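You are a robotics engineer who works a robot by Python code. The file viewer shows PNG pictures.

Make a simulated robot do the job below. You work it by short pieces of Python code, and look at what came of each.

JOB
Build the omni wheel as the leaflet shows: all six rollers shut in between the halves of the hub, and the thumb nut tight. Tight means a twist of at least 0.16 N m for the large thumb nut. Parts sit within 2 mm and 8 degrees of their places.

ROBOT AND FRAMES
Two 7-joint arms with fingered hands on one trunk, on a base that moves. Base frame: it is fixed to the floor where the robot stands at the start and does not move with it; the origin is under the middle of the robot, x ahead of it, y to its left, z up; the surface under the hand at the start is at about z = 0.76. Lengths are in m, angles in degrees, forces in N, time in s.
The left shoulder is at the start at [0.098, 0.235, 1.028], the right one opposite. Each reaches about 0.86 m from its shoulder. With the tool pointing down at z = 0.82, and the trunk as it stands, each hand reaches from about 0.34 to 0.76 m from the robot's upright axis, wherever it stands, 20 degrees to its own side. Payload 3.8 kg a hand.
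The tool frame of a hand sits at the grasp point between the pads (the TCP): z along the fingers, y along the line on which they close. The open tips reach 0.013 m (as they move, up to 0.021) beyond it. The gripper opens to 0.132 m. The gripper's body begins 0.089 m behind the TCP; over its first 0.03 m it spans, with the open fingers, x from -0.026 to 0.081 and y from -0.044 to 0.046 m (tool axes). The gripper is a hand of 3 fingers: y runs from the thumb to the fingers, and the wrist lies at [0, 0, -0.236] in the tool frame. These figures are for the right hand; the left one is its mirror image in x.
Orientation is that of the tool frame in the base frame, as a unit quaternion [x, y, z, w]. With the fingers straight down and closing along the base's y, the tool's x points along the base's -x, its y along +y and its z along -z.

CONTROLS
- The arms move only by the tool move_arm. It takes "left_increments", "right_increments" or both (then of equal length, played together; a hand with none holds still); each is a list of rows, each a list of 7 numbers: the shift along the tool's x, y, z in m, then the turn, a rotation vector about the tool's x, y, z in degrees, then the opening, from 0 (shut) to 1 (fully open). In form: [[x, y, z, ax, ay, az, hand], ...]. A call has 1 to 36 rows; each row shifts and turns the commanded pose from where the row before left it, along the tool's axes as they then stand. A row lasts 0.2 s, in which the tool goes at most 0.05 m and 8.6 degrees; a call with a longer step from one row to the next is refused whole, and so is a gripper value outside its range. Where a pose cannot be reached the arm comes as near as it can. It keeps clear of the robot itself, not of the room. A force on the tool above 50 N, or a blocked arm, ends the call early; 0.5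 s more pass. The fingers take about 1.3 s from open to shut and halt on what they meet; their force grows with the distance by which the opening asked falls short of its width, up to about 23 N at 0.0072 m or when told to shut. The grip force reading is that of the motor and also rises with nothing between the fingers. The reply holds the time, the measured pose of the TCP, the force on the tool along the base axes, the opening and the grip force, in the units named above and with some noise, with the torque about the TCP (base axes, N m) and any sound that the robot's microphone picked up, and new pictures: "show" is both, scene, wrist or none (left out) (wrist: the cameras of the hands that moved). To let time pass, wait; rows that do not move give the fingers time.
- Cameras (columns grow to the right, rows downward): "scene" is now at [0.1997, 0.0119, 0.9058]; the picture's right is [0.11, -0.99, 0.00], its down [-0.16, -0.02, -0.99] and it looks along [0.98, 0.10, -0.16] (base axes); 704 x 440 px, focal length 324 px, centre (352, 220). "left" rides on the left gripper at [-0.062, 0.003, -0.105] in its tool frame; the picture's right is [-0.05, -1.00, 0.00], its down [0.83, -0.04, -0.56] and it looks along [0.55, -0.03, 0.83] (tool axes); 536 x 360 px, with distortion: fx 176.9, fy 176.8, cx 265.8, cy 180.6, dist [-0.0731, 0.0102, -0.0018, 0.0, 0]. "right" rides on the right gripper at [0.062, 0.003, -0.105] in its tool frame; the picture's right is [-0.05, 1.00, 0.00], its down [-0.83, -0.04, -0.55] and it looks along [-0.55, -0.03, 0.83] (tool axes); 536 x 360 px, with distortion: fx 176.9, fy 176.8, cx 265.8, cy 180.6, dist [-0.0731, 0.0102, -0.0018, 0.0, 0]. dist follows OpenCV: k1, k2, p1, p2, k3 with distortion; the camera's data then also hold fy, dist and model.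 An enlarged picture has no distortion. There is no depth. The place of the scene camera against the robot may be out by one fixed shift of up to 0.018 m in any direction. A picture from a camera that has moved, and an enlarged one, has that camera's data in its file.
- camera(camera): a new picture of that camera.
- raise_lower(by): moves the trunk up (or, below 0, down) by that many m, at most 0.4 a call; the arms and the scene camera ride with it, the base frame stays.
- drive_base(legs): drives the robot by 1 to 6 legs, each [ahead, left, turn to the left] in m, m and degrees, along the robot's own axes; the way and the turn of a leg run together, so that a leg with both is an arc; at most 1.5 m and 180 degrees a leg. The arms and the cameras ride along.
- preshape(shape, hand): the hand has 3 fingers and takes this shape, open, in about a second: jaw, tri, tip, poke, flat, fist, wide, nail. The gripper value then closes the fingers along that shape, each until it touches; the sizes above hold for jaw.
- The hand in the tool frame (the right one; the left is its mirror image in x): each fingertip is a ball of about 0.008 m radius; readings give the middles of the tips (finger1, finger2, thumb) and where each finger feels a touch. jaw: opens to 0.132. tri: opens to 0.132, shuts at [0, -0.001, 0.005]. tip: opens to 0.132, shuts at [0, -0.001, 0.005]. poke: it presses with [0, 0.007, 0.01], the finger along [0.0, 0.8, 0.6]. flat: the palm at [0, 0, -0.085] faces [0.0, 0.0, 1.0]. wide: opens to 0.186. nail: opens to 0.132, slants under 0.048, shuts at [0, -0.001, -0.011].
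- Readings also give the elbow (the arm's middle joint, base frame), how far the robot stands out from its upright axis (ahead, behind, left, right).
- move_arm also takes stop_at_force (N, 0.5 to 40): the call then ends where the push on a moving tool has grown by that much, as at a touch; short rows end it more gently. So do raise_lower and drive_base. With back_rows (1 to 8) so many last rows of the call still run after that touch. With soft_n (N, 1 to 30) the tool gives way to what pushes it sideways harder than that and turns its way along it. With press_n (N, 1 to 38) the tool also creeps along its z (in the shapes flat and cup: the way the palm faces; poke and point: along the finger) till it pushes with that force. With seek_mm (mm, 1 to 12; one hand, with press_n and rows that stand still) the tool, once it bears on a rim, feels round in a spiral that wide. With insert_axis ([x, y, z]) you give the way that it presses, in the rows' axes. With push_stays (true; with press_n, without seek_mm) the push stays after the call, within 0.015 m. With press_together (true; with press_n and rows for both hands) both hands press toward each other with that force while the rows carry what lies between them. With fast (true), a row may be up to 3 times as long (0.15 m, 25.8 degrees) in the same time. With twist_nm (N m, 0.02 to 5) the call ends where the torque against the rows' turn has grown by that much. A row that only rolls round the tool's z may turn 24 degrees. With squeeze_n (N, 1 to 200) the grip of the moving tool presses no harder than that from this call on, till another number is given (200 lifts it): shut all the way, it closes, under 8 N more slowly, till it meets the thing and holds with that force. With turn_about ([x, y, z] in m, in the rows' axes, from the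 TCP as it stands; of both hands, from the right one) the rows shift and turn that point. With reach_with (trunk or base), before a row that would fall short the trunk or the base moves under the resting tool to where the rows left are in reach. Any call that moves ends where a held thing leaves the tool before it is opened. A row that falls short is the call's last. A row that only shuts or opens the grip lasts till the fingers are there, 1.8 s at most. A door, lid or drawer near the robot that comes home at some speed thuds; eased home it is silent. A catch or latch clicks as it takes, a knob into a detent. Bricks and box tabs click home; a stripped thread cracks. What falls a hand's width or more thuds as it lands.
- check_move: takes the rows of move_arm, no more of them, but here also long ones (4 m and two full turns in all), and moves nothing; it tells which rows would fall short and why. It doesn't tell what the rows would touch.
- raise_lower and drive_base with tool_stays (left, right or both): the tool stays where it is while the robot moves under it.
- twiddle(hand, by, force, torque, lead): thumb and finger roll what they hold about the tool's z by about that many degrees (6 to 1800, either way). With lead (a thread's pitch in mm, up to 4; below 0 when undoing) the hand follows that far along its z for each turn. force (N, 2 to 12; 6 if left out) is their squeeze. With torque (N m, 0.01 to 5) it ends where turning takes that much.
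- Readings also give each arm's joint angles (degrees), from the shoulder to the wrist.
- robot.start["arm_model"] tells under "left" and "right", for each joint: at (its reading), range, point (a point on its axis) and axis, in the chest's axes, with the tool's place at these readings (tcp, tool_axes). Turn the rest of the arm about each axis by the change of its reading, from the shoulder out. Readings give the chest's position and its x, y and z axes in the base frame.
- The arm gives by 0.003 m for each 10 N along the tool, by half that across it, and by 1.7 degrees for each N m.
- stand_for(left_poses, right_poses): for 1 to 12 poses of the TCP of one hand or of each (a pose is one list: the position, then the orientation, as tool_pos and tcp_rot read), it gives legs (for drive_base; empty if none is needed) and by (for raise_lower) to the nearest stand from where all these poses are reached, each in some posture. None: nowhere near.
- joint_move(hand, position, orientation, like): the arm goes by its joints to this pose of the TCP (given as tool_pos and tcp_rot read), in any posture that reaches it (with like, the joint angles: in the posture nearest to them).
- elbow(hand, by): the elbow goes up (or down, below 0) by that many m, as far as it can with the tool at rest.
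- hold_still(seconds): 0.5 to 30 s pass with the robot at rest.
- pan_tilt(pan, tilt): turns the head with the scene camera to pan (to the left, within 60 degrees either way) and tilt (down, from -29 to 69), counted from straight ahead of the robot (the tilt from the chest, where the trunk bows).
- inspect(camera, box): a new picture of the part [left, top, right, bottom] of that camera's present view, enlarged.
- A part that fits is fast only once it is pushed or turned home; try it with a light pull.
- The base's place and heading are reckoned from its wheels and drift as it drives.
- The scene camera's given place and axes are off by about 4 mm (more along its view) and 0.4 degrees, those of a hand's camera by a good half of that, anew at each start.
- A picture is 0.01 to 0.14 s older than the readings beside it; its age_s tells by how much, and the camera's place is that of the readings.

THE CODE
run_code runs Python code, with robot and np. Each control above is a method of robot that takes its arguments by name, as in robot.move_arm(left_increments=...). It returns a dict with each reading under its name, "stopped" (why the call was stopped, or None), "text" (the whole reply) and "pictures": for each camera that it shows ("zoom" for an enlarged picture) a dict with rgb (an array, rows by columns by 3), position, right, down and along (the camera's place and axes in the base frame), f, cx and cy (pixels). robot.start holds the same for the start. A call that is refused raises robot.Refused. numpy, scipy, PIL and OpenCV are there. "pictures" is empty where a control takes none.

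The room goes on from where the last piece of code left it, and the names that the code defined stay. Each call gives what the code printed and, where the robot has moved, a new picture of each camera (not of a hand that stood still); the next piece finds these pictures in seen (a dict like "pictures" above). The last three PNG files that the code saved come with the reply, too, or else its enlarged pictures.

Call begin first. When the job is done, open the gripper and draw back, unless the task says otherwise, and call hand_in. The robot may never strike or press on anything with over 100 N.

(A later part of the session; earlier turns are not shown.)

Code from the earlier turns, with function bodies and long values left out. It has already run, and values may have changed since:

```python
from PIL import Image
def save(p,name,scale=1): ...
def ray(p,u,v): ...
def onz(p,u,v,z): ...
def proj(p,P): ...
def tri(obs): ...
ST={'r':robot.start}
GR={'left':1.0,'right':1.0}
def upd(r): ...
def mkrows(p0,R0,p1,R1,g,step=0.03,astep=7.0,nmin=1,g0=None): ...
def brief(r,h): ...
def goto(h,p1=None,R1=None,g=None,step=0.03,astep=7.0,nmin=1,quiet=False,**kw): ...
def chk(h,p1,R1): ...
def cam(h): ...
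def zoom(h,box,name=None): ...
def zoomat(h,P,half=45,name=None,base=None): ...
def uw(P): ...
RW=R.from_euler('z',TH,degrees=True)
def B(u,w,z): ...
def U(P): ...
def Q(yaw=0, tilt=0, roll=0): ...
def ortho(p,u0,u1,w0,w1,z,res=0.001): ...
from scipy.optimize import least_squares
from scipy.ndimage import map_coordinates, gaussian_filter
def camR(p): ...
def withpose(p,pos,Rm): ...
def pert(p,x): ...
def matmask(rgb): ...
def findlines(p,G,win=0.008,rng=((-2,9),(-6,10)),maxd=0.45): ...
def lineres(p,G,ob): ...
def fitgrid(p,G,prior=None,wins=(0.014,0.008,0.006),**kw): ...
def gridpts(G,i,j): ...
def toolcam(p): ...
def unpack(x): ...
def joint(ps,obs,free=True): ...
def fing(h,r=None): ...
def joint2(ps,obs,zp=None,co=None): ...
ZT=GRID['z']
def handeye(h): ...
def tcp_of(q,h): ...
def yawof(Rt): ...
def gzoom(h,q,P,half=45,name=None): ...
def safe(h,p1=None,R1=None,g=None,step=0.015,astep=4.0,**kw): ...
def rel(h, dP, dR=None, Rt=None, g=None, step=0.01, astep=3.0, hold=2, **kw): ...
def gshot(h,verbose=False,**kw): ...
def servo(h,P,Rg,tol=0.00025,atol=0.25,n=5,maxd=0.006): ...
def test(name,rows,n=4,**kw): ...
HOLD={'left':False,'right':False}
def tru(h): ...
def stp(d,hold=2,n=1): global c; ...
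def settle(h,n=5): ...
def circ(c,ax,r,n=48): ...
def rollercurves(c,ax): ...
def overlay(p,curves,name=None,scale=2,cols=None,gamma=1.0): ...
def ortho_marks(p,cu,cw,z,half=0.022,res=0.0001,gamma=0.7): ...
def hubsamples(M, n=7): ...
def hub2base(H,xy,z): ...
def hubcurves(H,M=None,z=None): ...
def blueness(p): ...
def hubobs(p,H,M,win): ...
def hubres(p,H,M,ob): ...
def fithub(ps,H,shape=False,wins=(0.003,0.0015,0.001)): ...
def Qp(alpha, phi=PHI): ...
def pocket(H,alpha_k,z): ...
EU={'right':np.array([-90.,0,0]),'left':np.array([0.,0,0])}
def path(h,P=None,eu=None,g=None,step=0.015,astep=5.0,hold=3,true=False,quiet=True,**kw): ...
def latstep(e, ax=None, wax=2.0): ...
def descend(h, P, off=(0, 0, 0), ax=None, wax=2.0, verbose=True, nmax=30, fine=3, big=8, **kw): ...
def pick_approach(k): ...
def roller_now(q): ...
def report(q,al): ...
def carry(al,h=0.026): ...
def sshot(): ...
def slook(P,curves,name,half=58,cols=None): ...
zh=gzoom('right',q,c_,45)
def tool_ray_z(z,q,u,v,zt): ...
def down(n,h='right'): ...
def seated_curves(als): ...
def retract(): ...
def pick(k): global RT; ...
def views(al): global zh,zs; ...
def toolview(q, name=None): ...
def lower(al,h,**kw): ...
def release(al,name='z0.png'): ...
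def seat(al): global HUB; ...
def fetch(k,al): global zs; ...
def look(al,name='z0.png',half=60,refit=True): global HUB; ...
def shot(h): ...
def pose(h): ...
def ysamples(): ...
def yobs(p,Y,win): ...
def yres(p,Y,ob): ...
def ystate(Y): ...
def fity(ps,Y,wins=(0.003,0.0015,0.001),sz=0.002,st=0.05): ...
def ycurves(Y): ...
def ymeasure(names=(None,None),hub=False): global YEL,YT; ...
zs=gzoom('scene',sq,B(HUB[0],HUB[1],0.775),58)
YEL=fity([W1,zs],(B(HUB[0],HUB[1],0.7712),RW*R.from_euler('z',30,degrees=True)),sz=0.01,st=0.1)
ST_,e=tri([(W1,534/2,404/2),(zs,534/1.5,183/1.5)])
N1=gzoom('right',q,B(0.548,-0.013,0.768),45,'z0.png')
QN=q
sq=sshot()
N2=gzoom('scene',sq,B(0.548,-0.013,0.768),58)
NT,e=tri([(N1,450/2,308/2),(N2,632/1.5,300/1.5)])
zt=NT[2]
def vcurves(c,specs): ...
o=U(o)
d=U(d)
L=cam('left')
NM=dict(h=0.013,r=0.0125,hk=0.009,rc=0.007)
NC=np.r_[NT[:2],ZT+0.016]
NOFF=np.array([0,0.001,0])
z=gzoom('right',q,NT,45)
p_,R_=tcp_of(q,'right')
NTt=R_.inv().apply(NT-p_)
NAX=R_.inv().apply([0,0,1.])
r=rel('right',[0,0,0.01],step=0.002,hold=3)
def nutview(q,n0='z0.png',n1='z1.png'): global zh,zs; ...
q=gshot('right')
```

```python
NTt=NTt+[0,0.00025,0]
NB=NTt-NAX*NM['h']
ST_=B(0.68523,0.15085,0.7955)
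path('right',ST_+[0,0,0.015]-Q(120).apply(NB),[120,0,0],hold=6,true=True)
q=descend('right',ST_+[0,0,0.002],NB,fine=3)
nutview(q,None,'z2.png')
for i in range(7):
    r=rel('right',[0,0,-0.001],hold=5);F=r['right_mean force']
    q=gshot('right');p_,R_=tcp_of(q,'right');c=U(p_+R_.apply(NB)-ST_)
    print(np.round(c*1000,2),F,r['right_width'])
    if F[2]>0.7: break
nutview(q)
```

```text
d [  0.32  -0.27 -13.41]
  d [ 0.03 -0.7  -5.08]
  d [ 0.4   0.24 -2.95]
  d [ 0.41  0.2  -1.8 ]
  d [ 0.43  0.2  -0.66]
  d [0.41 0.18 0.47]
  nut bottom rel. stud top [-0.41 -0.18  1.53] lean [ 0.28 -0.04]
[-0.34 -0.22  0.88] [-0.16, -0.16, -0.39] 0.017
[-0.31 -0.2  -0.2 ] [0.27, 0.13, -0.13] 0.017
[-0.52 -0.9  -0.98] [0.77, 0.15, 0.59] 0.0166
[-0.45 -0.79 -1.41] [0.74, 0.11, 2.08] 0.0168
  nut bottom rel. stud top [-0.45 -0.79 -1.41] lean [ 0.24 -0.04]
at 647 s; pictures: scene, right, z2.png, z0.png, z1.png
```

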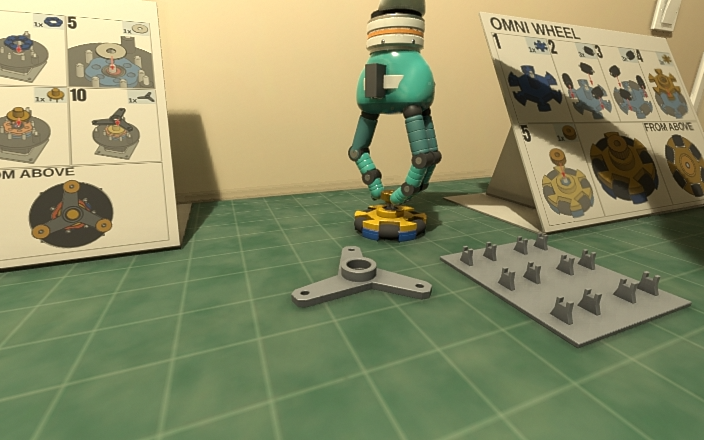

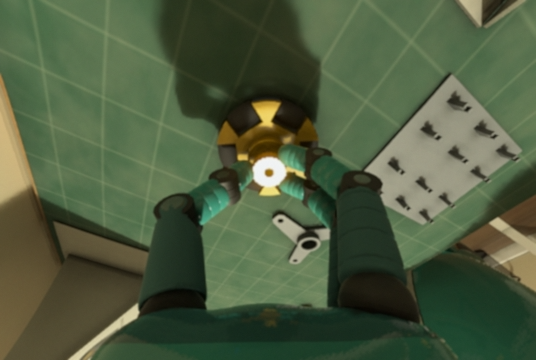

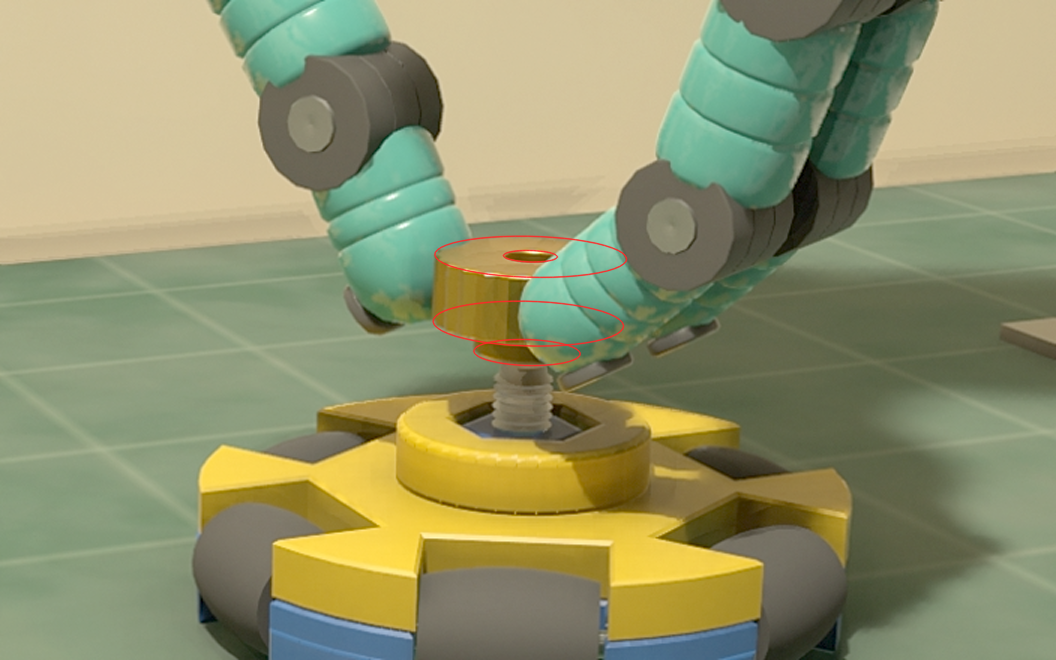

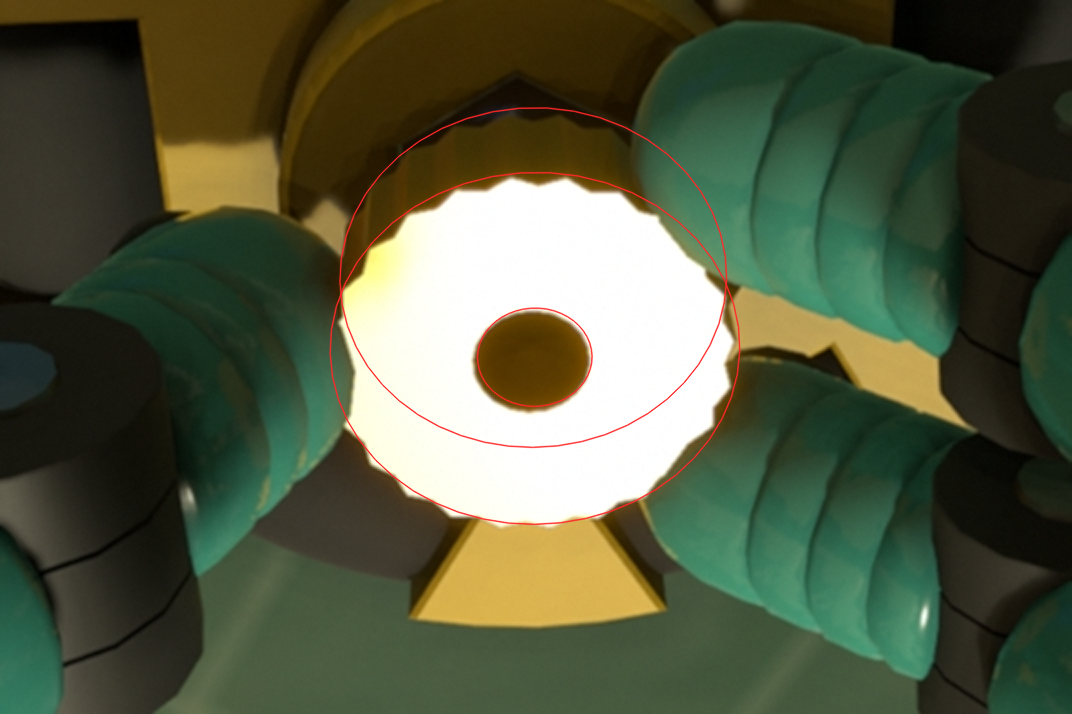

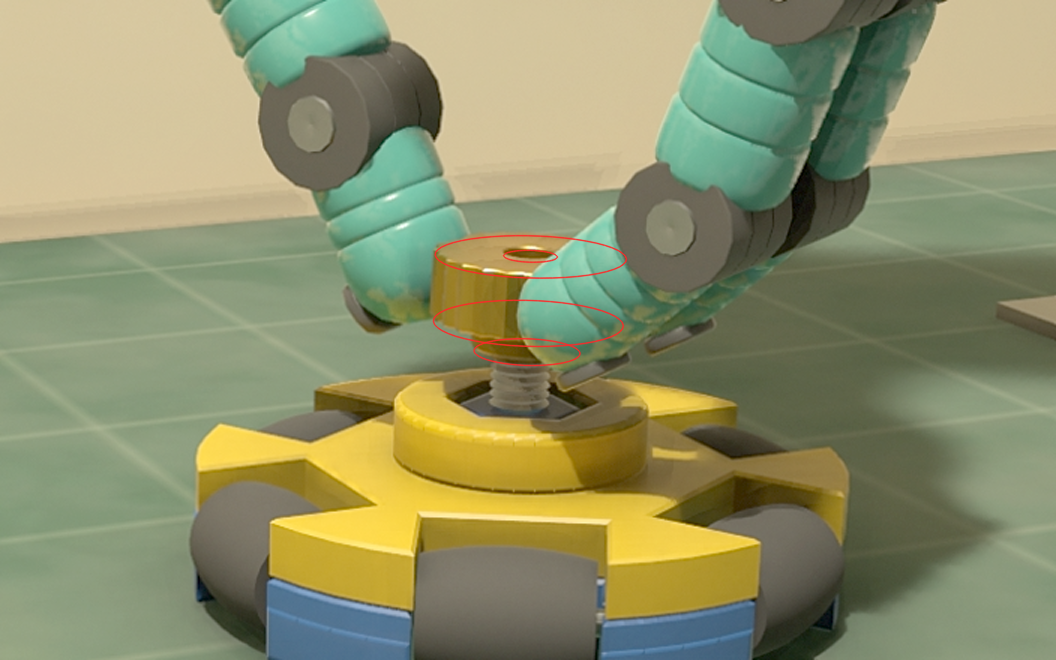

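```python
def nutpos():
    q=gshot('right');p_,R_=tcp_of(q,'right');return q,U(p_+R_.apply(NB)-ST_)
r=rel('right',[0,0,0.002],hold=6);q,c=nutpos();print(np.round(c*1000,2),r['right_mean force'])
for i in range(3):
    s=latstep(-RW.apply([c[0],c[1],0]))
    if not s.any(): break
    r=rel('right',s*0.8,hold=6);q,c=nutpos();print('side',np.round(c*1000,2),r['right_mean force'])
for i in range(5):
    r=rel('right',[0,0,-0.001],hold=5);F=r['right_mean force'];q,c=nutpos()
    print(np.round(c*1000,2),F,r['right_width'])
    if F[2]>1.0: break
nutview(q)
```

```text
[-0.46 -0.79 -0.5 ] [0.15, -0.03, -0.4]
side [-0.07  0.08 -0.58] [-0.2, -0.46, -0.39]
[-0.09  0.13 -0.59] [-0.12, -0.21, -0.16] 0.0155
[-0.06 -0.03 -1.36] [-0.2, -0.26, 1.66] 0.0158
  nut bottom rel. stud top [-0.06 -0.03 -1.36] lean [ 0.27 -0.02]
at 653 s; pictures: scene, z0.png, z1.png
```

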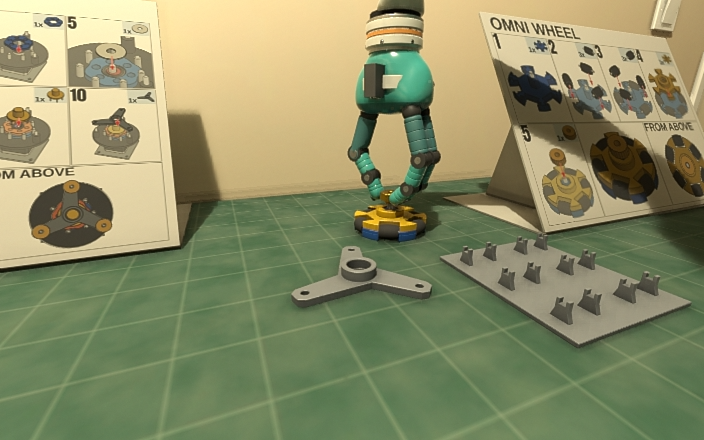

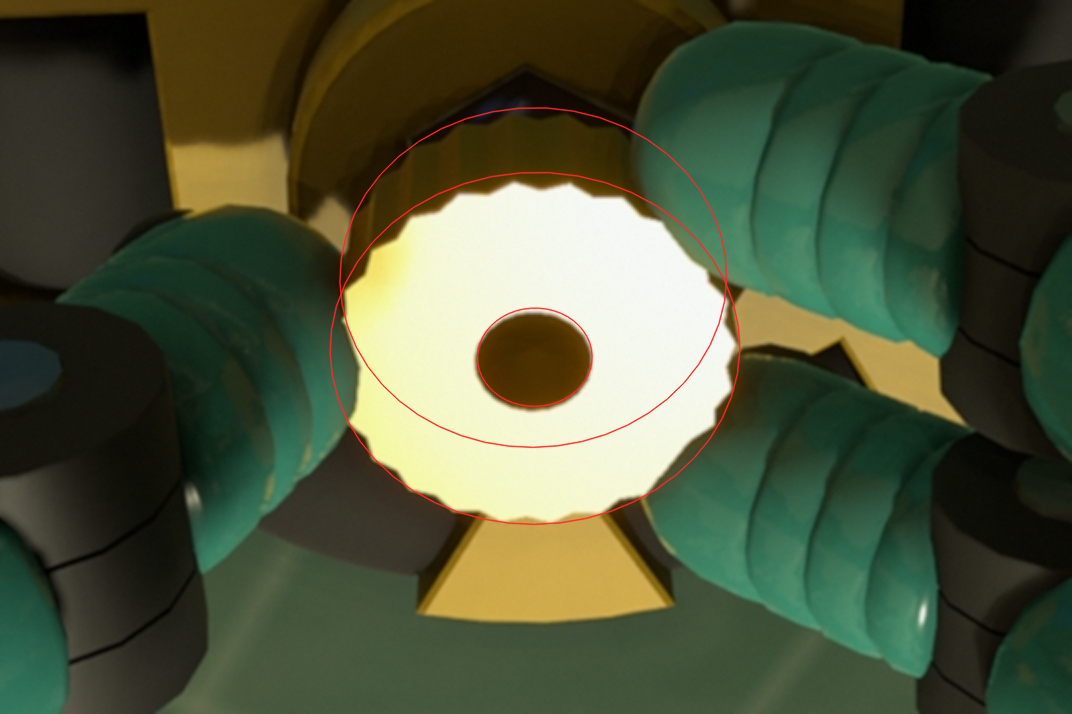

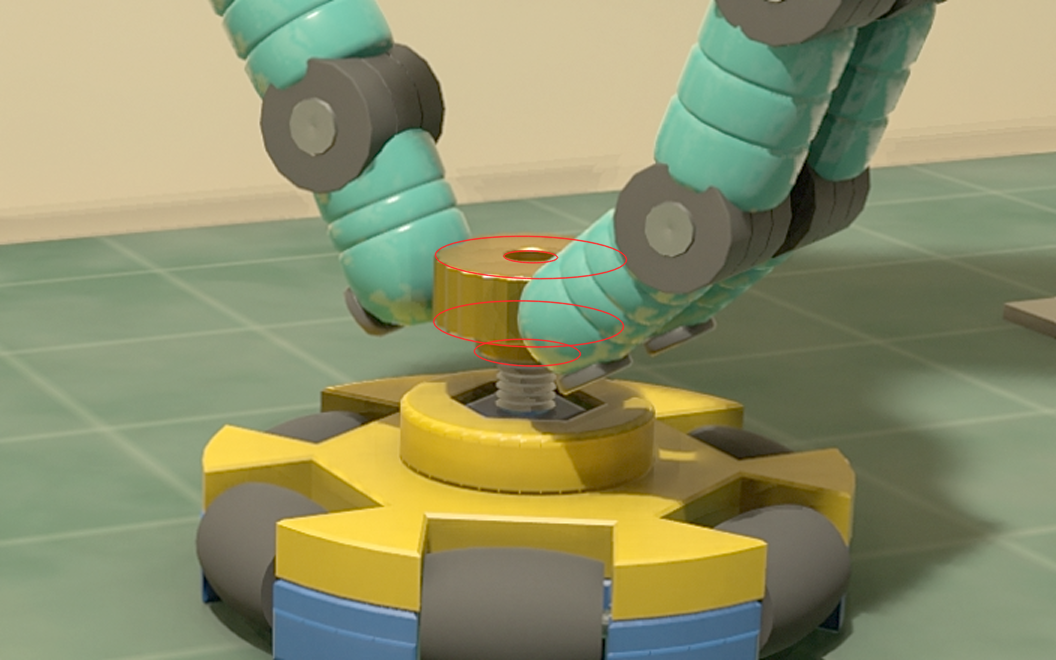

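```python
def turn(deg,rowdeg=8.0,g=None,hold=3,**kw):
    g=GR['right'] if g is None else g;n=int(np.ceil(abs(deg)/rowdeg-1e-9));done=0
    rows=[[0,0,0,0,0,deg/n,g]]*n+[[0,0,0,0,0,0,g]]*hold
    for i in range(0,len(rows),36):
        r=upd(robot.move_arm(right_increments=rows[i:i+36],turn_about=[float(NTt[0]),float(NTt[1]),0.0],**kw))
        if r['stopped']: break
    y=yawof(pose('right')[1]);e=EU['right'][0]-deg;EU['right'][0]=y+360*np.round((e-y)/360)
    return r
def wheel(q):
    global YEL
    zh=gzoom('right',q,YEL[0]+[0,0,0.005],100);sq=sshot();zs=gzoom('scene',sq,YEL[0]+[0,0,0.005],62)
    YEL=fity([zh,zs],YEL,sz=0.0005,st=0.005,wins=(0.004,0.002,0.001))
for k in range(2):
    r=turn(96,press_n=2,twist_nm=0.1);brief(r,'right')
    q,c=nutpos();print(np.round(c*1000,2));wheel(q)
nutview(q)
```

```text
right t 656.2 pos [ 0.7009 -0.0582  0.809 ] z [ 0.  0. -1.] yaw(y) 7.3 F [0.3, -0.7, 2.7] M [-0.01, -0.01, 0.02] w 0.0159 gf 6.3 stop: None
   >> left_mean force: [-0.02, 0.0, 0.15]
   >> right_mean force: [-0.09, 0.24, 1.51]
   >> right_touch: [[0.007, 0.0119, 0.0048], [-0.007, 0.0113, 0.004], [-0.0001, -0.0097, 0.005]]
   >> right joints allow a turn about the tool's z of: [220.0, -110.0]
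[-0.02  0.08 -1.47]
  yellow centre [685.61 150.38] height 11.72 angle 29.62 lean [-0.45  0.29] n [49, 40] med px 0.26
right t 659.5 pos [ 0.6992 -0.057   0.8093] z [-0.     0.003 -1.   ] yaw(y) -89.0 F [0.4, 0.8, 1.8] M [-0.01, 0.03, -0.01] w 0.0159 gf 6.1 stop: None
   >> left_mean force: [0.34, -0.03, 0.26]
   >> right_mean force: [-0.05, 0.35, 1.79]
   >> right_touch: [[0.0077, 0.0118, 0.006], [-0.0064, 0.0114, 0.005], [0.0, -0.0096, 0.005]]
   >> right joints allow a turn about the tool's z of: [130.0, -210.0]
[ 0.39 -0.18 -1.29]
  yellow centre [685.65 150.27] height 11.74 angle 29.65 lean [-0.48  0.25] n [70, 40] med px 0.29
  nut bottom rel. stud top [ 0.39 -0.18 -1.29] lean [0.01 0.1 ]
at 659 s; pictures: scene, right, z0.png, z1.png
```

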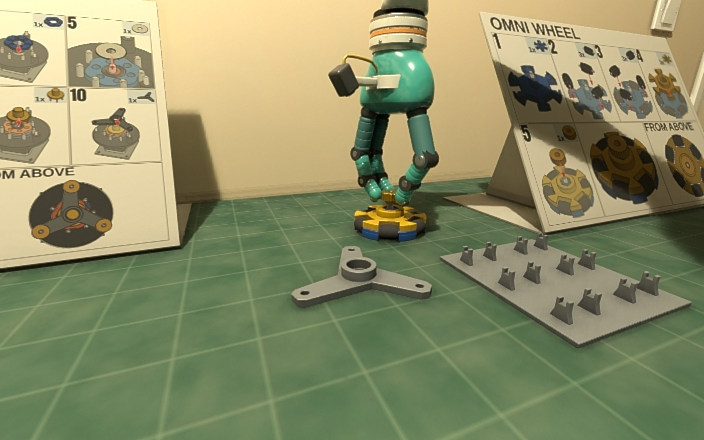

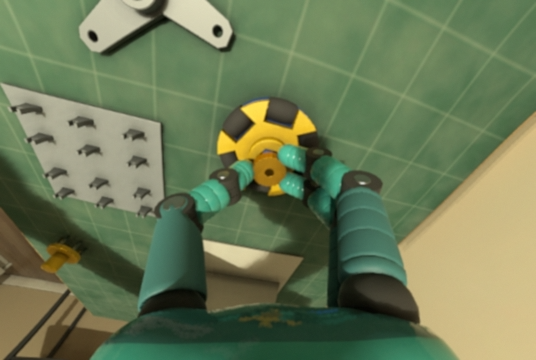

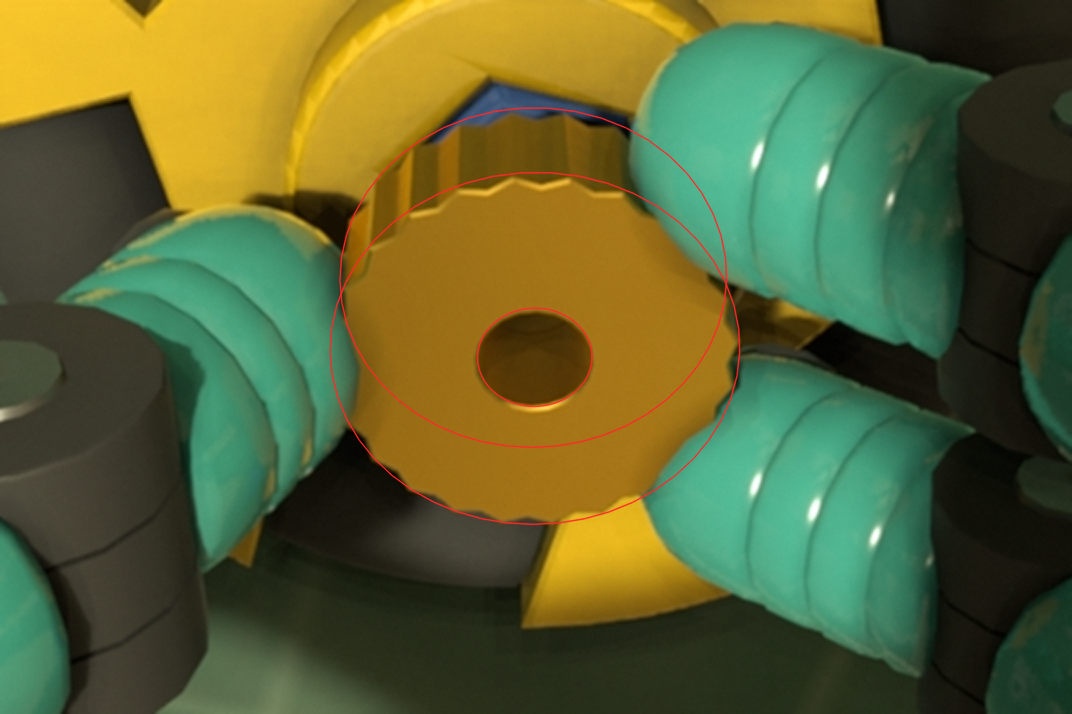

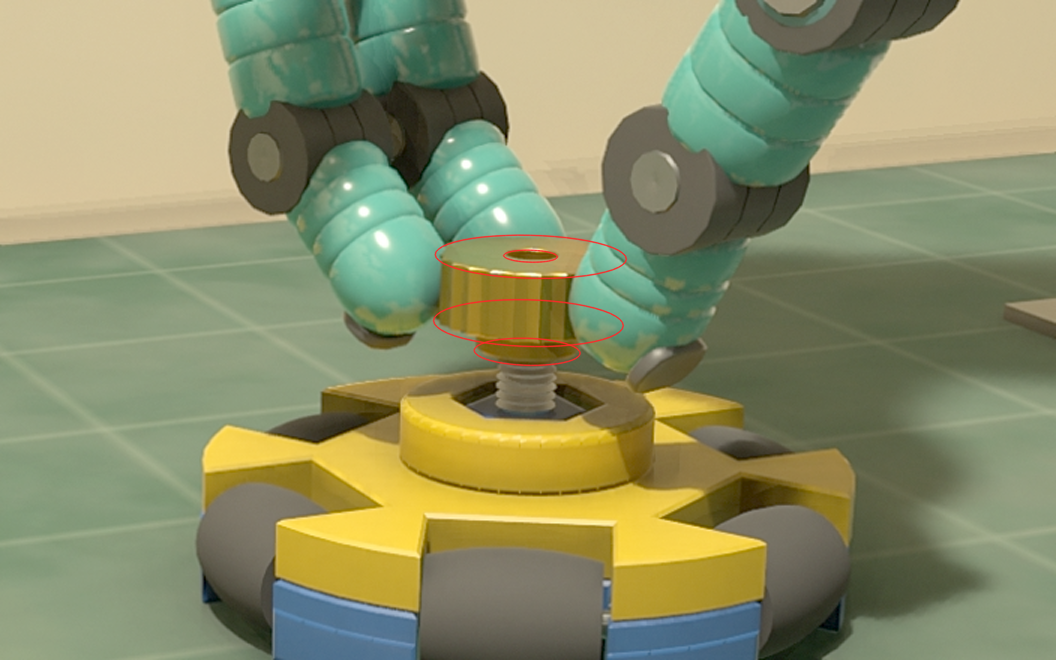

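```python
for k in range(2):
    r=turn(56,press_n=3,twist_nm=0.1);brief(r,'right')
    q,c=nutpos();print(np.round(c*1000,2));wheel(q)
nutview(q)
```

```text
right t 661.6 pos [ 0.6987 -0.0543  0.8081] z [ 0.006  0.002 -1.   ] yaw(y) -144.8 F [0.8, -0.1, 2.8] M [-0.01, 0.02, 0.01] w 0.0159 gf 6.1 stop: None
   >> left_mean force: [-0.13, 0.0, 0.01]
   >> right_mean force: [0.64, 0.09, 2.45]
   >> right_touch: [[0.0077, 0.0117, 0.0047], [-0.0065, 0.0125, 0.0042], [0.0002, -0.0097, 0.0046]]
   >> right joints allow a turn about the tool's z of: [70.0, -270.0]
[ 0.14 -0.44 -1.65]
  yellow centre [685.02 150.32] height 12.00 angle 29.22 lean [-0.56  0.27] n [50, 38] med px 0.28
right t 663.8 pos [ 0.7004 -0.0548  0.8082] z [ 0.002  0.002 -1.   ] yaw(y) -201.1 F [1.1, 0.1, 2.1] M [-0.01, 0.0, 0.01] w 0.0164 gf 6.3 stop: None
   >> left_mean force: [0.12, -0.2, -0.09]
   >> right_mean force: [1.11, -0.6, 2.65]
   >> right_touch: [[0.0077, 0.0123, 0.0047], [-0.0068, 0.0123, 0.0046], [0.0001, -0.0096, 0.0042]]
   >> right joints allow a turn about the tool's z of: [10.0, -320.0]
[-0.33 -0.34 -1.76]
  yellow centre [685.08 150.59] height 11.87 angle 29.64 lean [-0.45  0.19] n [36, 40] med px 0.3
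  nut bottom rel. stud top [-0.33 -0.34 -1.76] lean [ 0.13 -0.06]
at 664 s; pictures: scene, right, z0.png, z1.png
```

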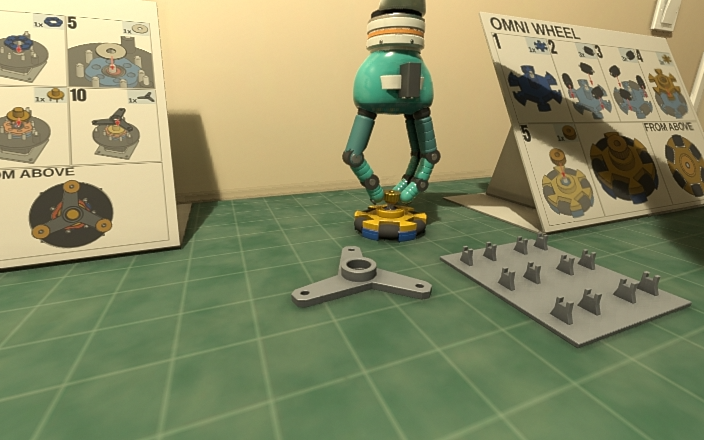

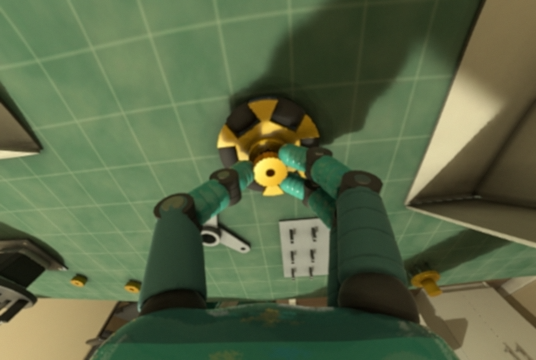

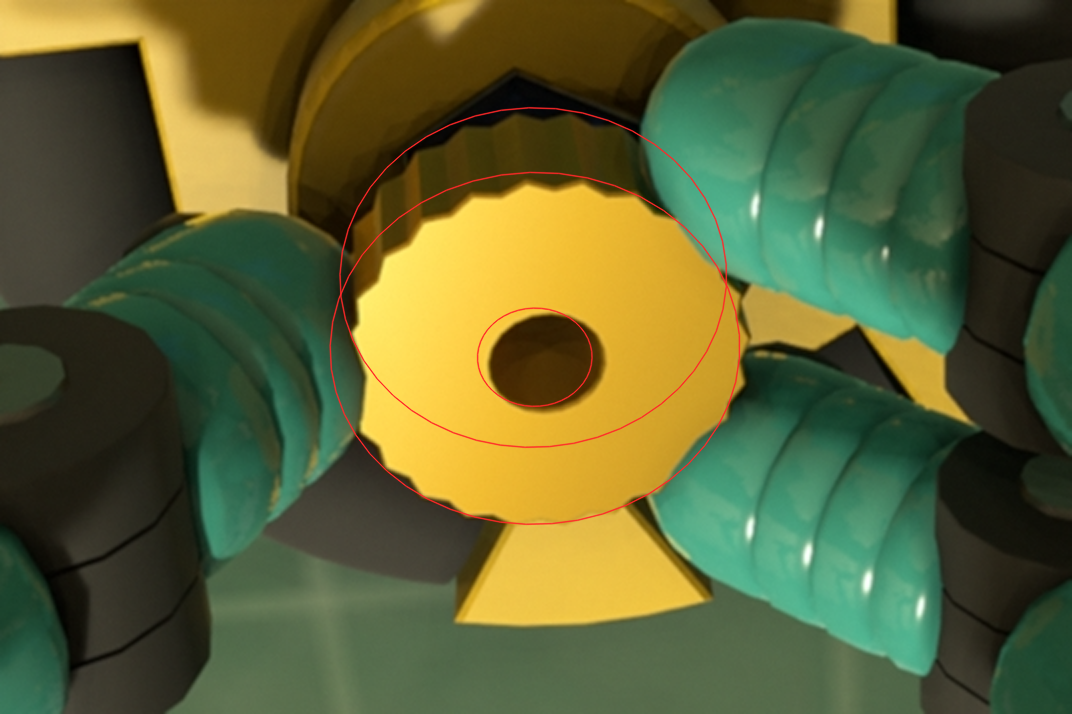

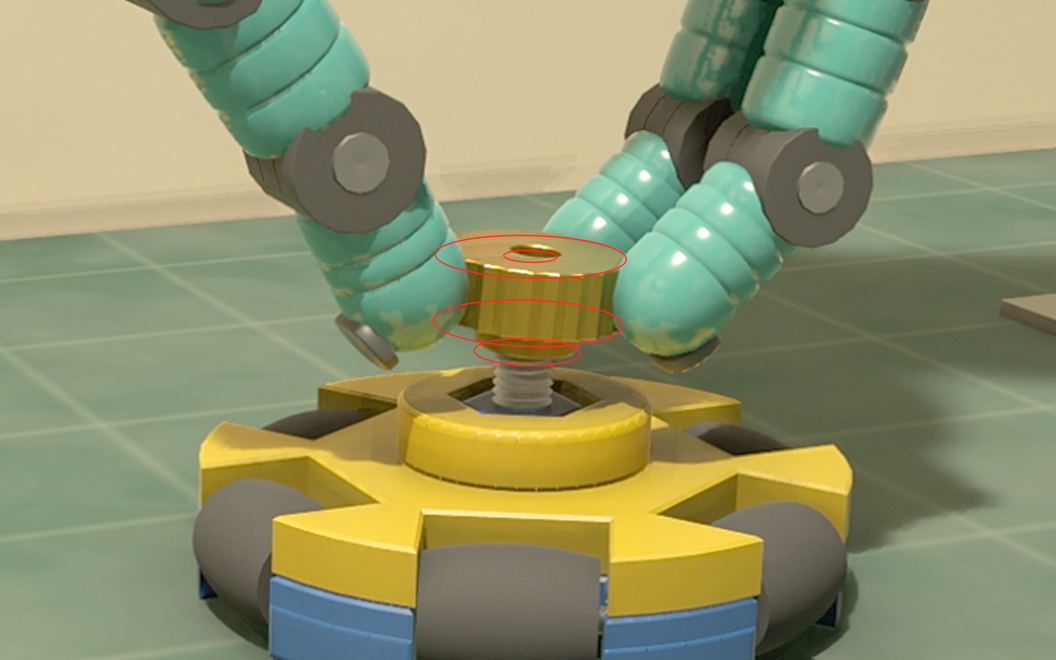

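```python
for i in range(4):
    r=rel('right',[0,0,0.001],hold=6);q,c=nutpos();print(np.round(c*1000,2),r['right_mean force'],r['right_width'])
wheel(q)
nutview(q)
zs2=gzoom('scene',sshot(),ST_+[0,0,0.004],58);Image.fromarray(zs2['rgb'][120:320,230:480]).resize((1000,800),Image.LANCZOS).save('z2.png')
```

```text
[-0.23 -0.3  -1.41] [0.7, -0.06, 1.17] 0.0164
[-0.22 -0.36 -0.49] [0.24, 0.12, -0.33] 0.017
[-0.19 -0.39  0.42] [-0.03, 0.01, -0.46] 0.0171
[-0.15 -0.43  1.32] [-0.06, -0.07, -0.31] 0.0171
  yellow centre [685.1 150.6] height 11.84 angle 29.66 lean [-0.37  0.15] n [36, 39] med px 0.29
  nut bottom rel. stud top [-0.15 -0.43  1.32] lean [ 0.18 -0.07]
at 670 s; pictures: scene, right, z0.png, z1.png, z2.png
```

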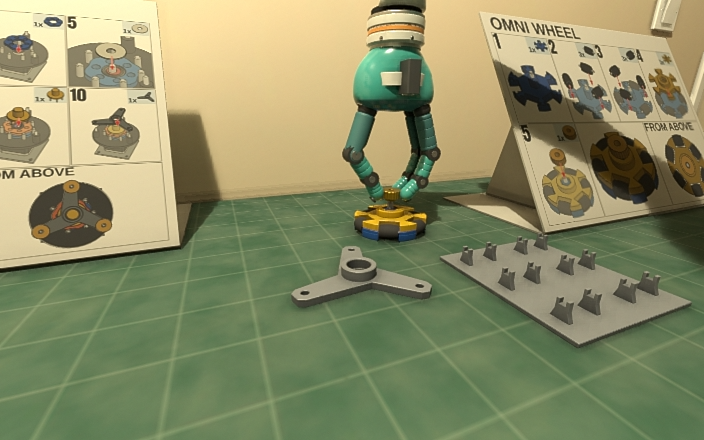

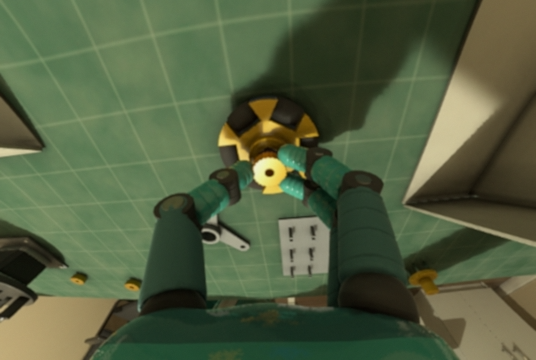

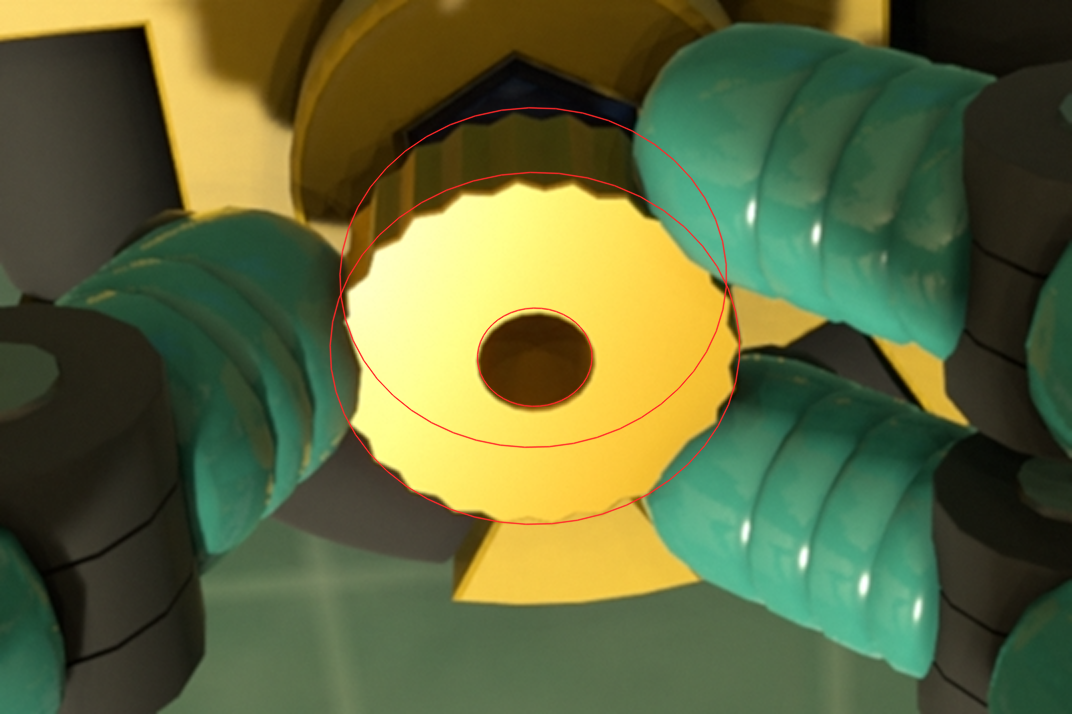

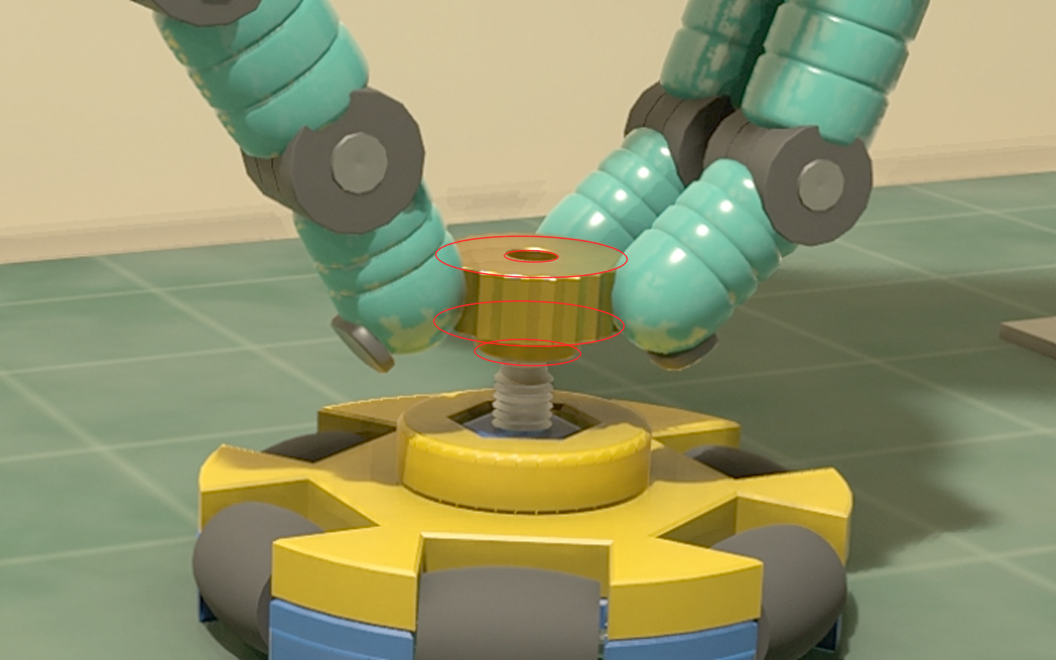

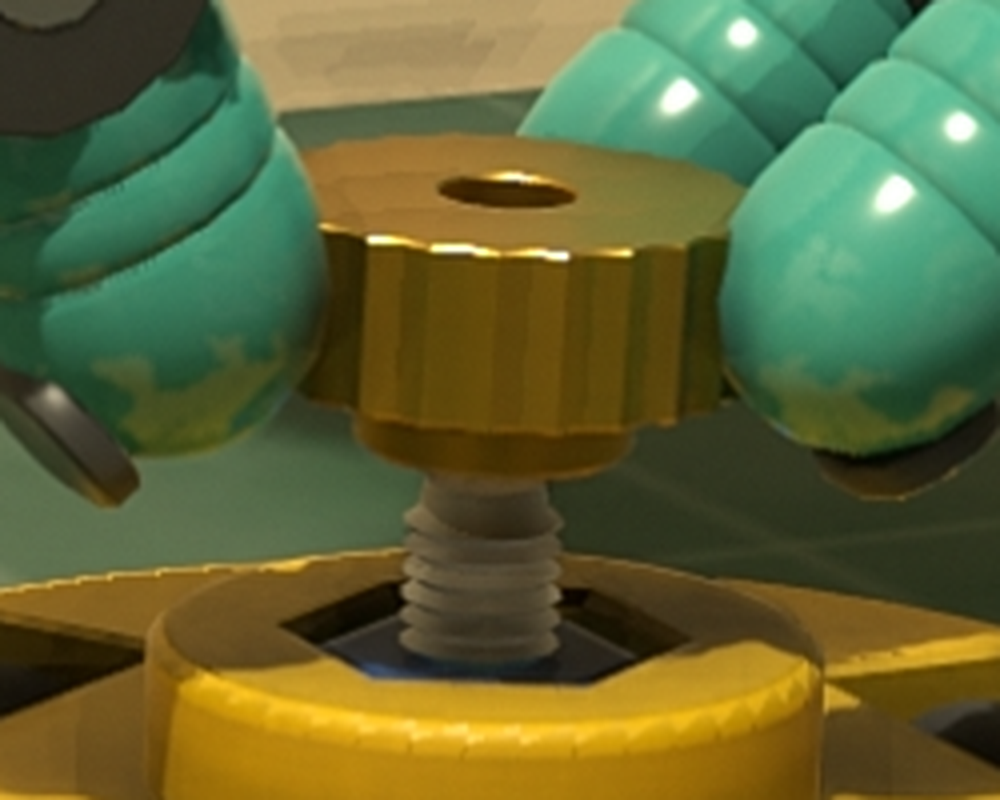

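```python
r=rel('right',[0,0,0.004],hold=2)
r=turn(-180);brief(r,'right')
NTt=NTt+[-0.0002,0.0,0];NB=NTt-NAX*NM['h']
def probe(du,dw):
    q=descend('right',ST_+B(du/1000,dw/1000,0.0012),NB,fine=3,verbose=False,nmax=9)
    out=[]
    for i in range(7):
        r=rel('right',[0,0,-0.001],hold=7);F=np.array(r['right_mean force']);q,c=nutpos()
        out.append((np.round(c*1000,2),np.round(U(F),2)))
        if F[2]>0.9: break
    print((du,dw),*out[-2:])
    r=rel('right',[0,0,0.005],step=0.0025,hold=4)
for o in [(0,0),(2.5,0),(1,0),(-1,0),(0,1),(0,-1)]: probe(*o)
q=gshot('right');wheel(q);nutview(q)
```

```text
right t 675.8 pos [ 0.6984 -0.0588  0.8148] z [-0.002  0.002 -1.   ] yaw(y) -20.6 F [0.8, -0.2, -1.2] M [-0.02, 0.0, -0.02] w 0.0169 gf 5.2 stop: None
   >> left_mean force: [-0.19, -0.13, 0.16]
   >> right_mean force: [-0.29, -0.04, -0.79]
   >> right_touch: [[0.0068, 0.0123, 0.0055], [-0.0075, 0.012, 0.0045], [-0.0001, -0.0102, 0.0036]]
   >> right joints allow a turn about the tool's z of: [190.0, -140.0]
(0, 0) (array([ 0.04, -0.2 , -1.4 ]), array([0.31, 0.71, 0.64])) (array([ 0.04, -0.08, -1.78]), array([0.42, 0.14, 1.68]))
(2.5, 0) (array([ 2.24, -0.05, -0.07]), array([-0.06,  0.  , -0.14])) (array([ 2.27, -0.03, -0.71]), array([ 0.15, -0.22,  1.07]))
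(1, 0) (array([ 1.01, -0.21, -1.04]), array([-0.2 , -0.3 ,  0.64])) (array([ 1.61, -0.4 , -1.43]), array([-1.02,  0.44,  1.76]))
(-1, 0) (array([-0.95,  0.42, -0.51]), array([ 0.19, -0.06, -0.04])) (array([-1.03,  0.46, -0.95]), array([ 0.1 , -0.1 ,  1.45]))
(0, 1) (array([ 0.32,  0.74, -1.24]), array([-0.21, -0.52,  0.88])) (array([ 0.29,  0.55, -1.86]), array([ 0.23, -0.96,  1.73]))
(0, -1) (array([-0.08, -0.6 , -0.95]), array([0.19, 0.29, 0.68])) (array([ 0.15, -0.64, -1.87]), array([0.24, 1.21, 1.82]))
  yellow centre [685.48 150.17] height 11.73 angle 29.61 lean [-0.43  0.25] n [61, 40] med px 0.31
  nut bottom rel. stud top [-0.11 -1.05  2.3 ] lean [-0.16 -0.15]
at 736 s; pictures: scene, right, z0.png, z1.png
```

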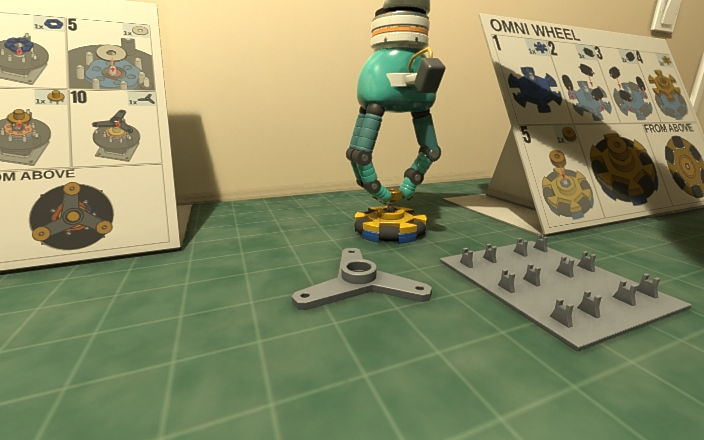

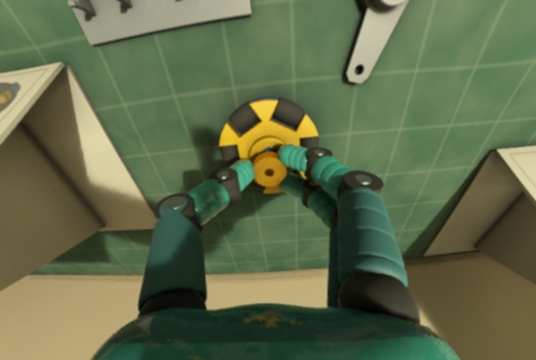

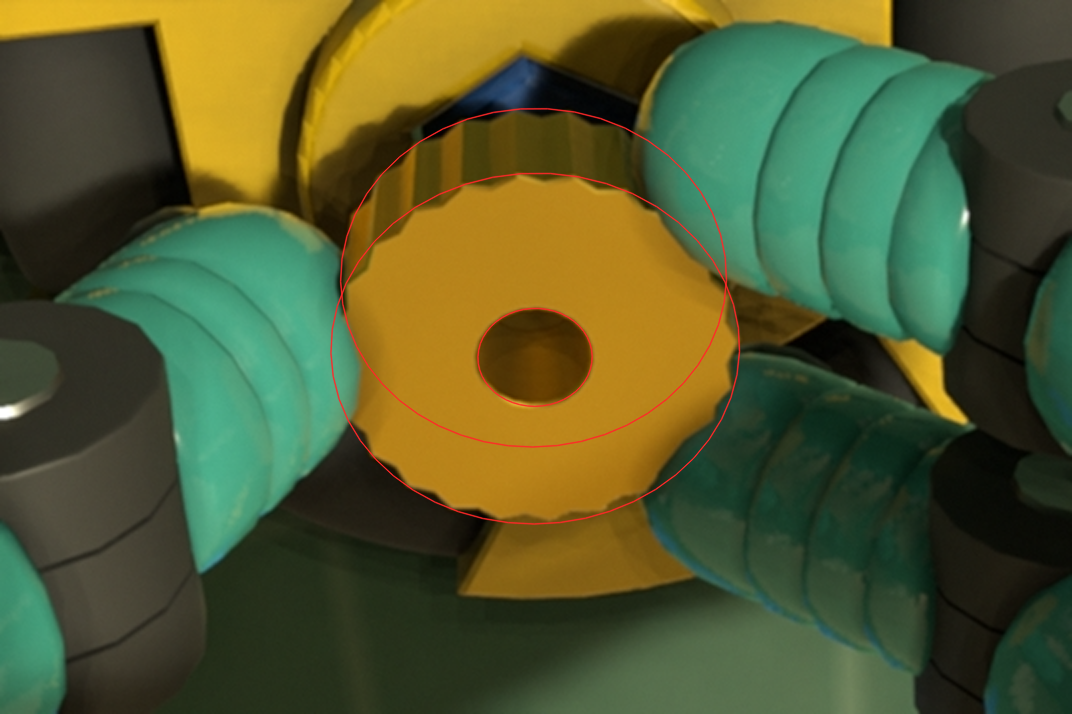

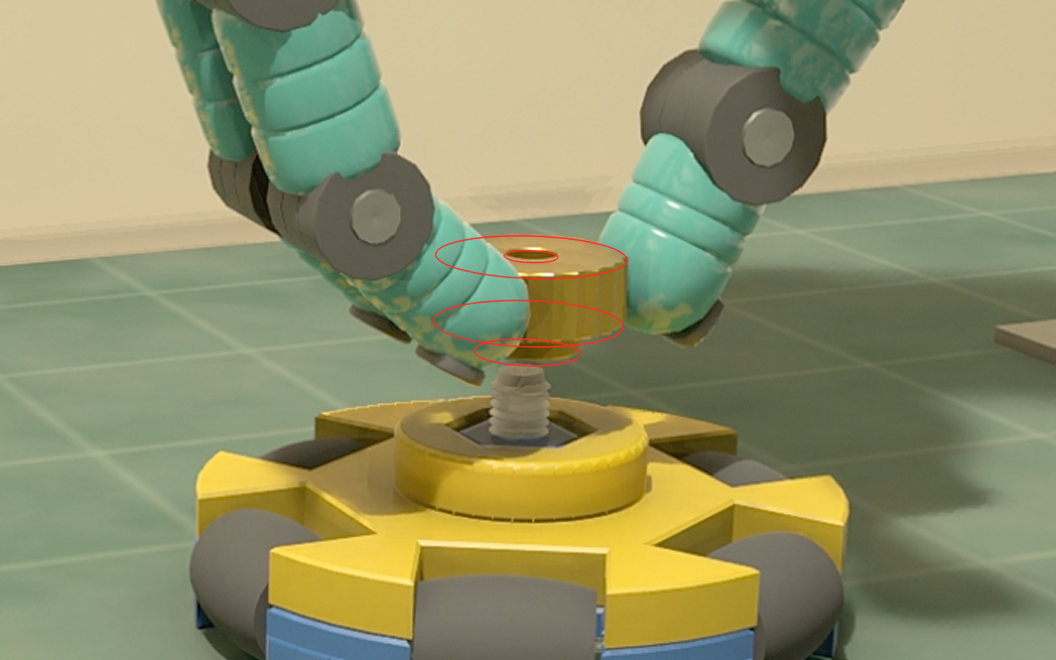

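```python
def holepx(z,c):
    im=np.asarray(z['rgb']).astype(float);u,v=proj(z,c)[0];rr=np.linalg.norm(proj(z,c+z['right']*0.0035)[0]-[u,v])
    L=gaussian_filter(im[...,0]+im[...,1],1.0);pts=[]
    for a in np.linspace(0,2*np.pi,48,endpoint=False):
        t=np.linspace(0.45,1.5,43)*rr;pr=map_coordinates(L,[v+t*np.sin(a)*0.87-.5,u+t*np.cos(a)-.5],order=1)
        gr=np.abs(np.gradient(pr));j=np.argmax(gr);pts.append([u+t[j]*np.cos(a),v+t[j]*np.sin(a)*0.87])
    pts=np.array(pts)
    so=least_squares(lambda x:np.hypot(pts[:,0]-x[0],(pts[:,1]-x[1])/0.87)-x[2],[u,v,rr],loss='cauchy',f_scale=0.7)
    return so.x
def nutintool(q):
    global NTt,NB
    p_,R_=tcp_of(q,'right');c=p_+R_.apply(NTt);z=gzoom('right',q,c,45);x=holepx(z,c)
    X=tool_ray_z(z,q,x[0],x[1],NTt[2]);return X
ST_=B(0.68545,0.15080,0.7955)
r=rel('right',[0,0,0],hold=5,squeeze_n=10);print(r['right_grip_force'],r['right_width'])
q=gshot('right');X=nutintool(q);print(X*1000,NTt*1000);NTt=X;NB=NTt-NAX*NM['h']
q=descend('right',ST_+[0,0,0.0008],NB,fine=3,nmax=9)
for i in range(5):
    r=rel('right',[0,0,-0.001],hold=6);F=r['right_mean force'];q,c=nutpos();print(np.round(c*1000,2),F)
    if F[2]>0.9: break
for k in range(4):
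    r=turn(46,press_n=4,twist_nm=0.1);q,c=nutpos()
    print(round(EU['right'][0]),np.round(c*1000,2),r['right_mean force'],r['right_moment'],r['stopped'],np.round((nutintool(q)-NTt)*1000,2),[l for l in r['text'].split('\n') if 'sound' in l or 'click' in l])
wheel(q);nutview(q)
```

```text
9.9 0.0155
[0.4078 1.8353 1.4342] [0.0839 1.8734 1.4342]
  d [ 0.67  0.97 -1.42]
  d [ 0.33  0.03 -0.28]
[-0.34 -0.03 -0.05] [0.14, 0.01, -0.16]
[-0.32 -0.07 -0.03] [-0.14, -0.34, -0.16]
[-0.27 -0.11 -1.37] [-0.14, -0.09, 0.39]
[-0.33 -0.11 -1.73] [-0.18, -0.11, 1.78]
-50 [ 0.05 -0.1  -2.15] [-0.71, -0.07, 3.84] [0.0, -0.02, 0.02] None [-0.8   0.28  0.  ] []
-96 [ 0.11 -0.36 -2.24] [-0.25, 0.7, 3.79] [0.02, -0.03, 0.02] None [-0.7   0.26  0.  ] []
-142 [-0.36 -0.51 -2.13] [0.98, 0.42, 3.61] [0.02, -0.05, -0.01] None [-0.81  0.47 -0.  ] []
-188 [-0.27 -0.56 -2.29] [0.59, -0.33, 3.87] [-0.02, 0.0, 0.0] None [-0.8   0.25  0.  ] []
  yellow centre [685.07 150.16] height 11.80 angle 29.40 lean [-0.39  0.19] n [36, 40] med px 0.22
  nut bottom rel. stud top [-0.27 -0.56 -2.29] lean [ 0.13 -0.08]
at 752 s; pictures: scene, right, z0.png, z1.png
```

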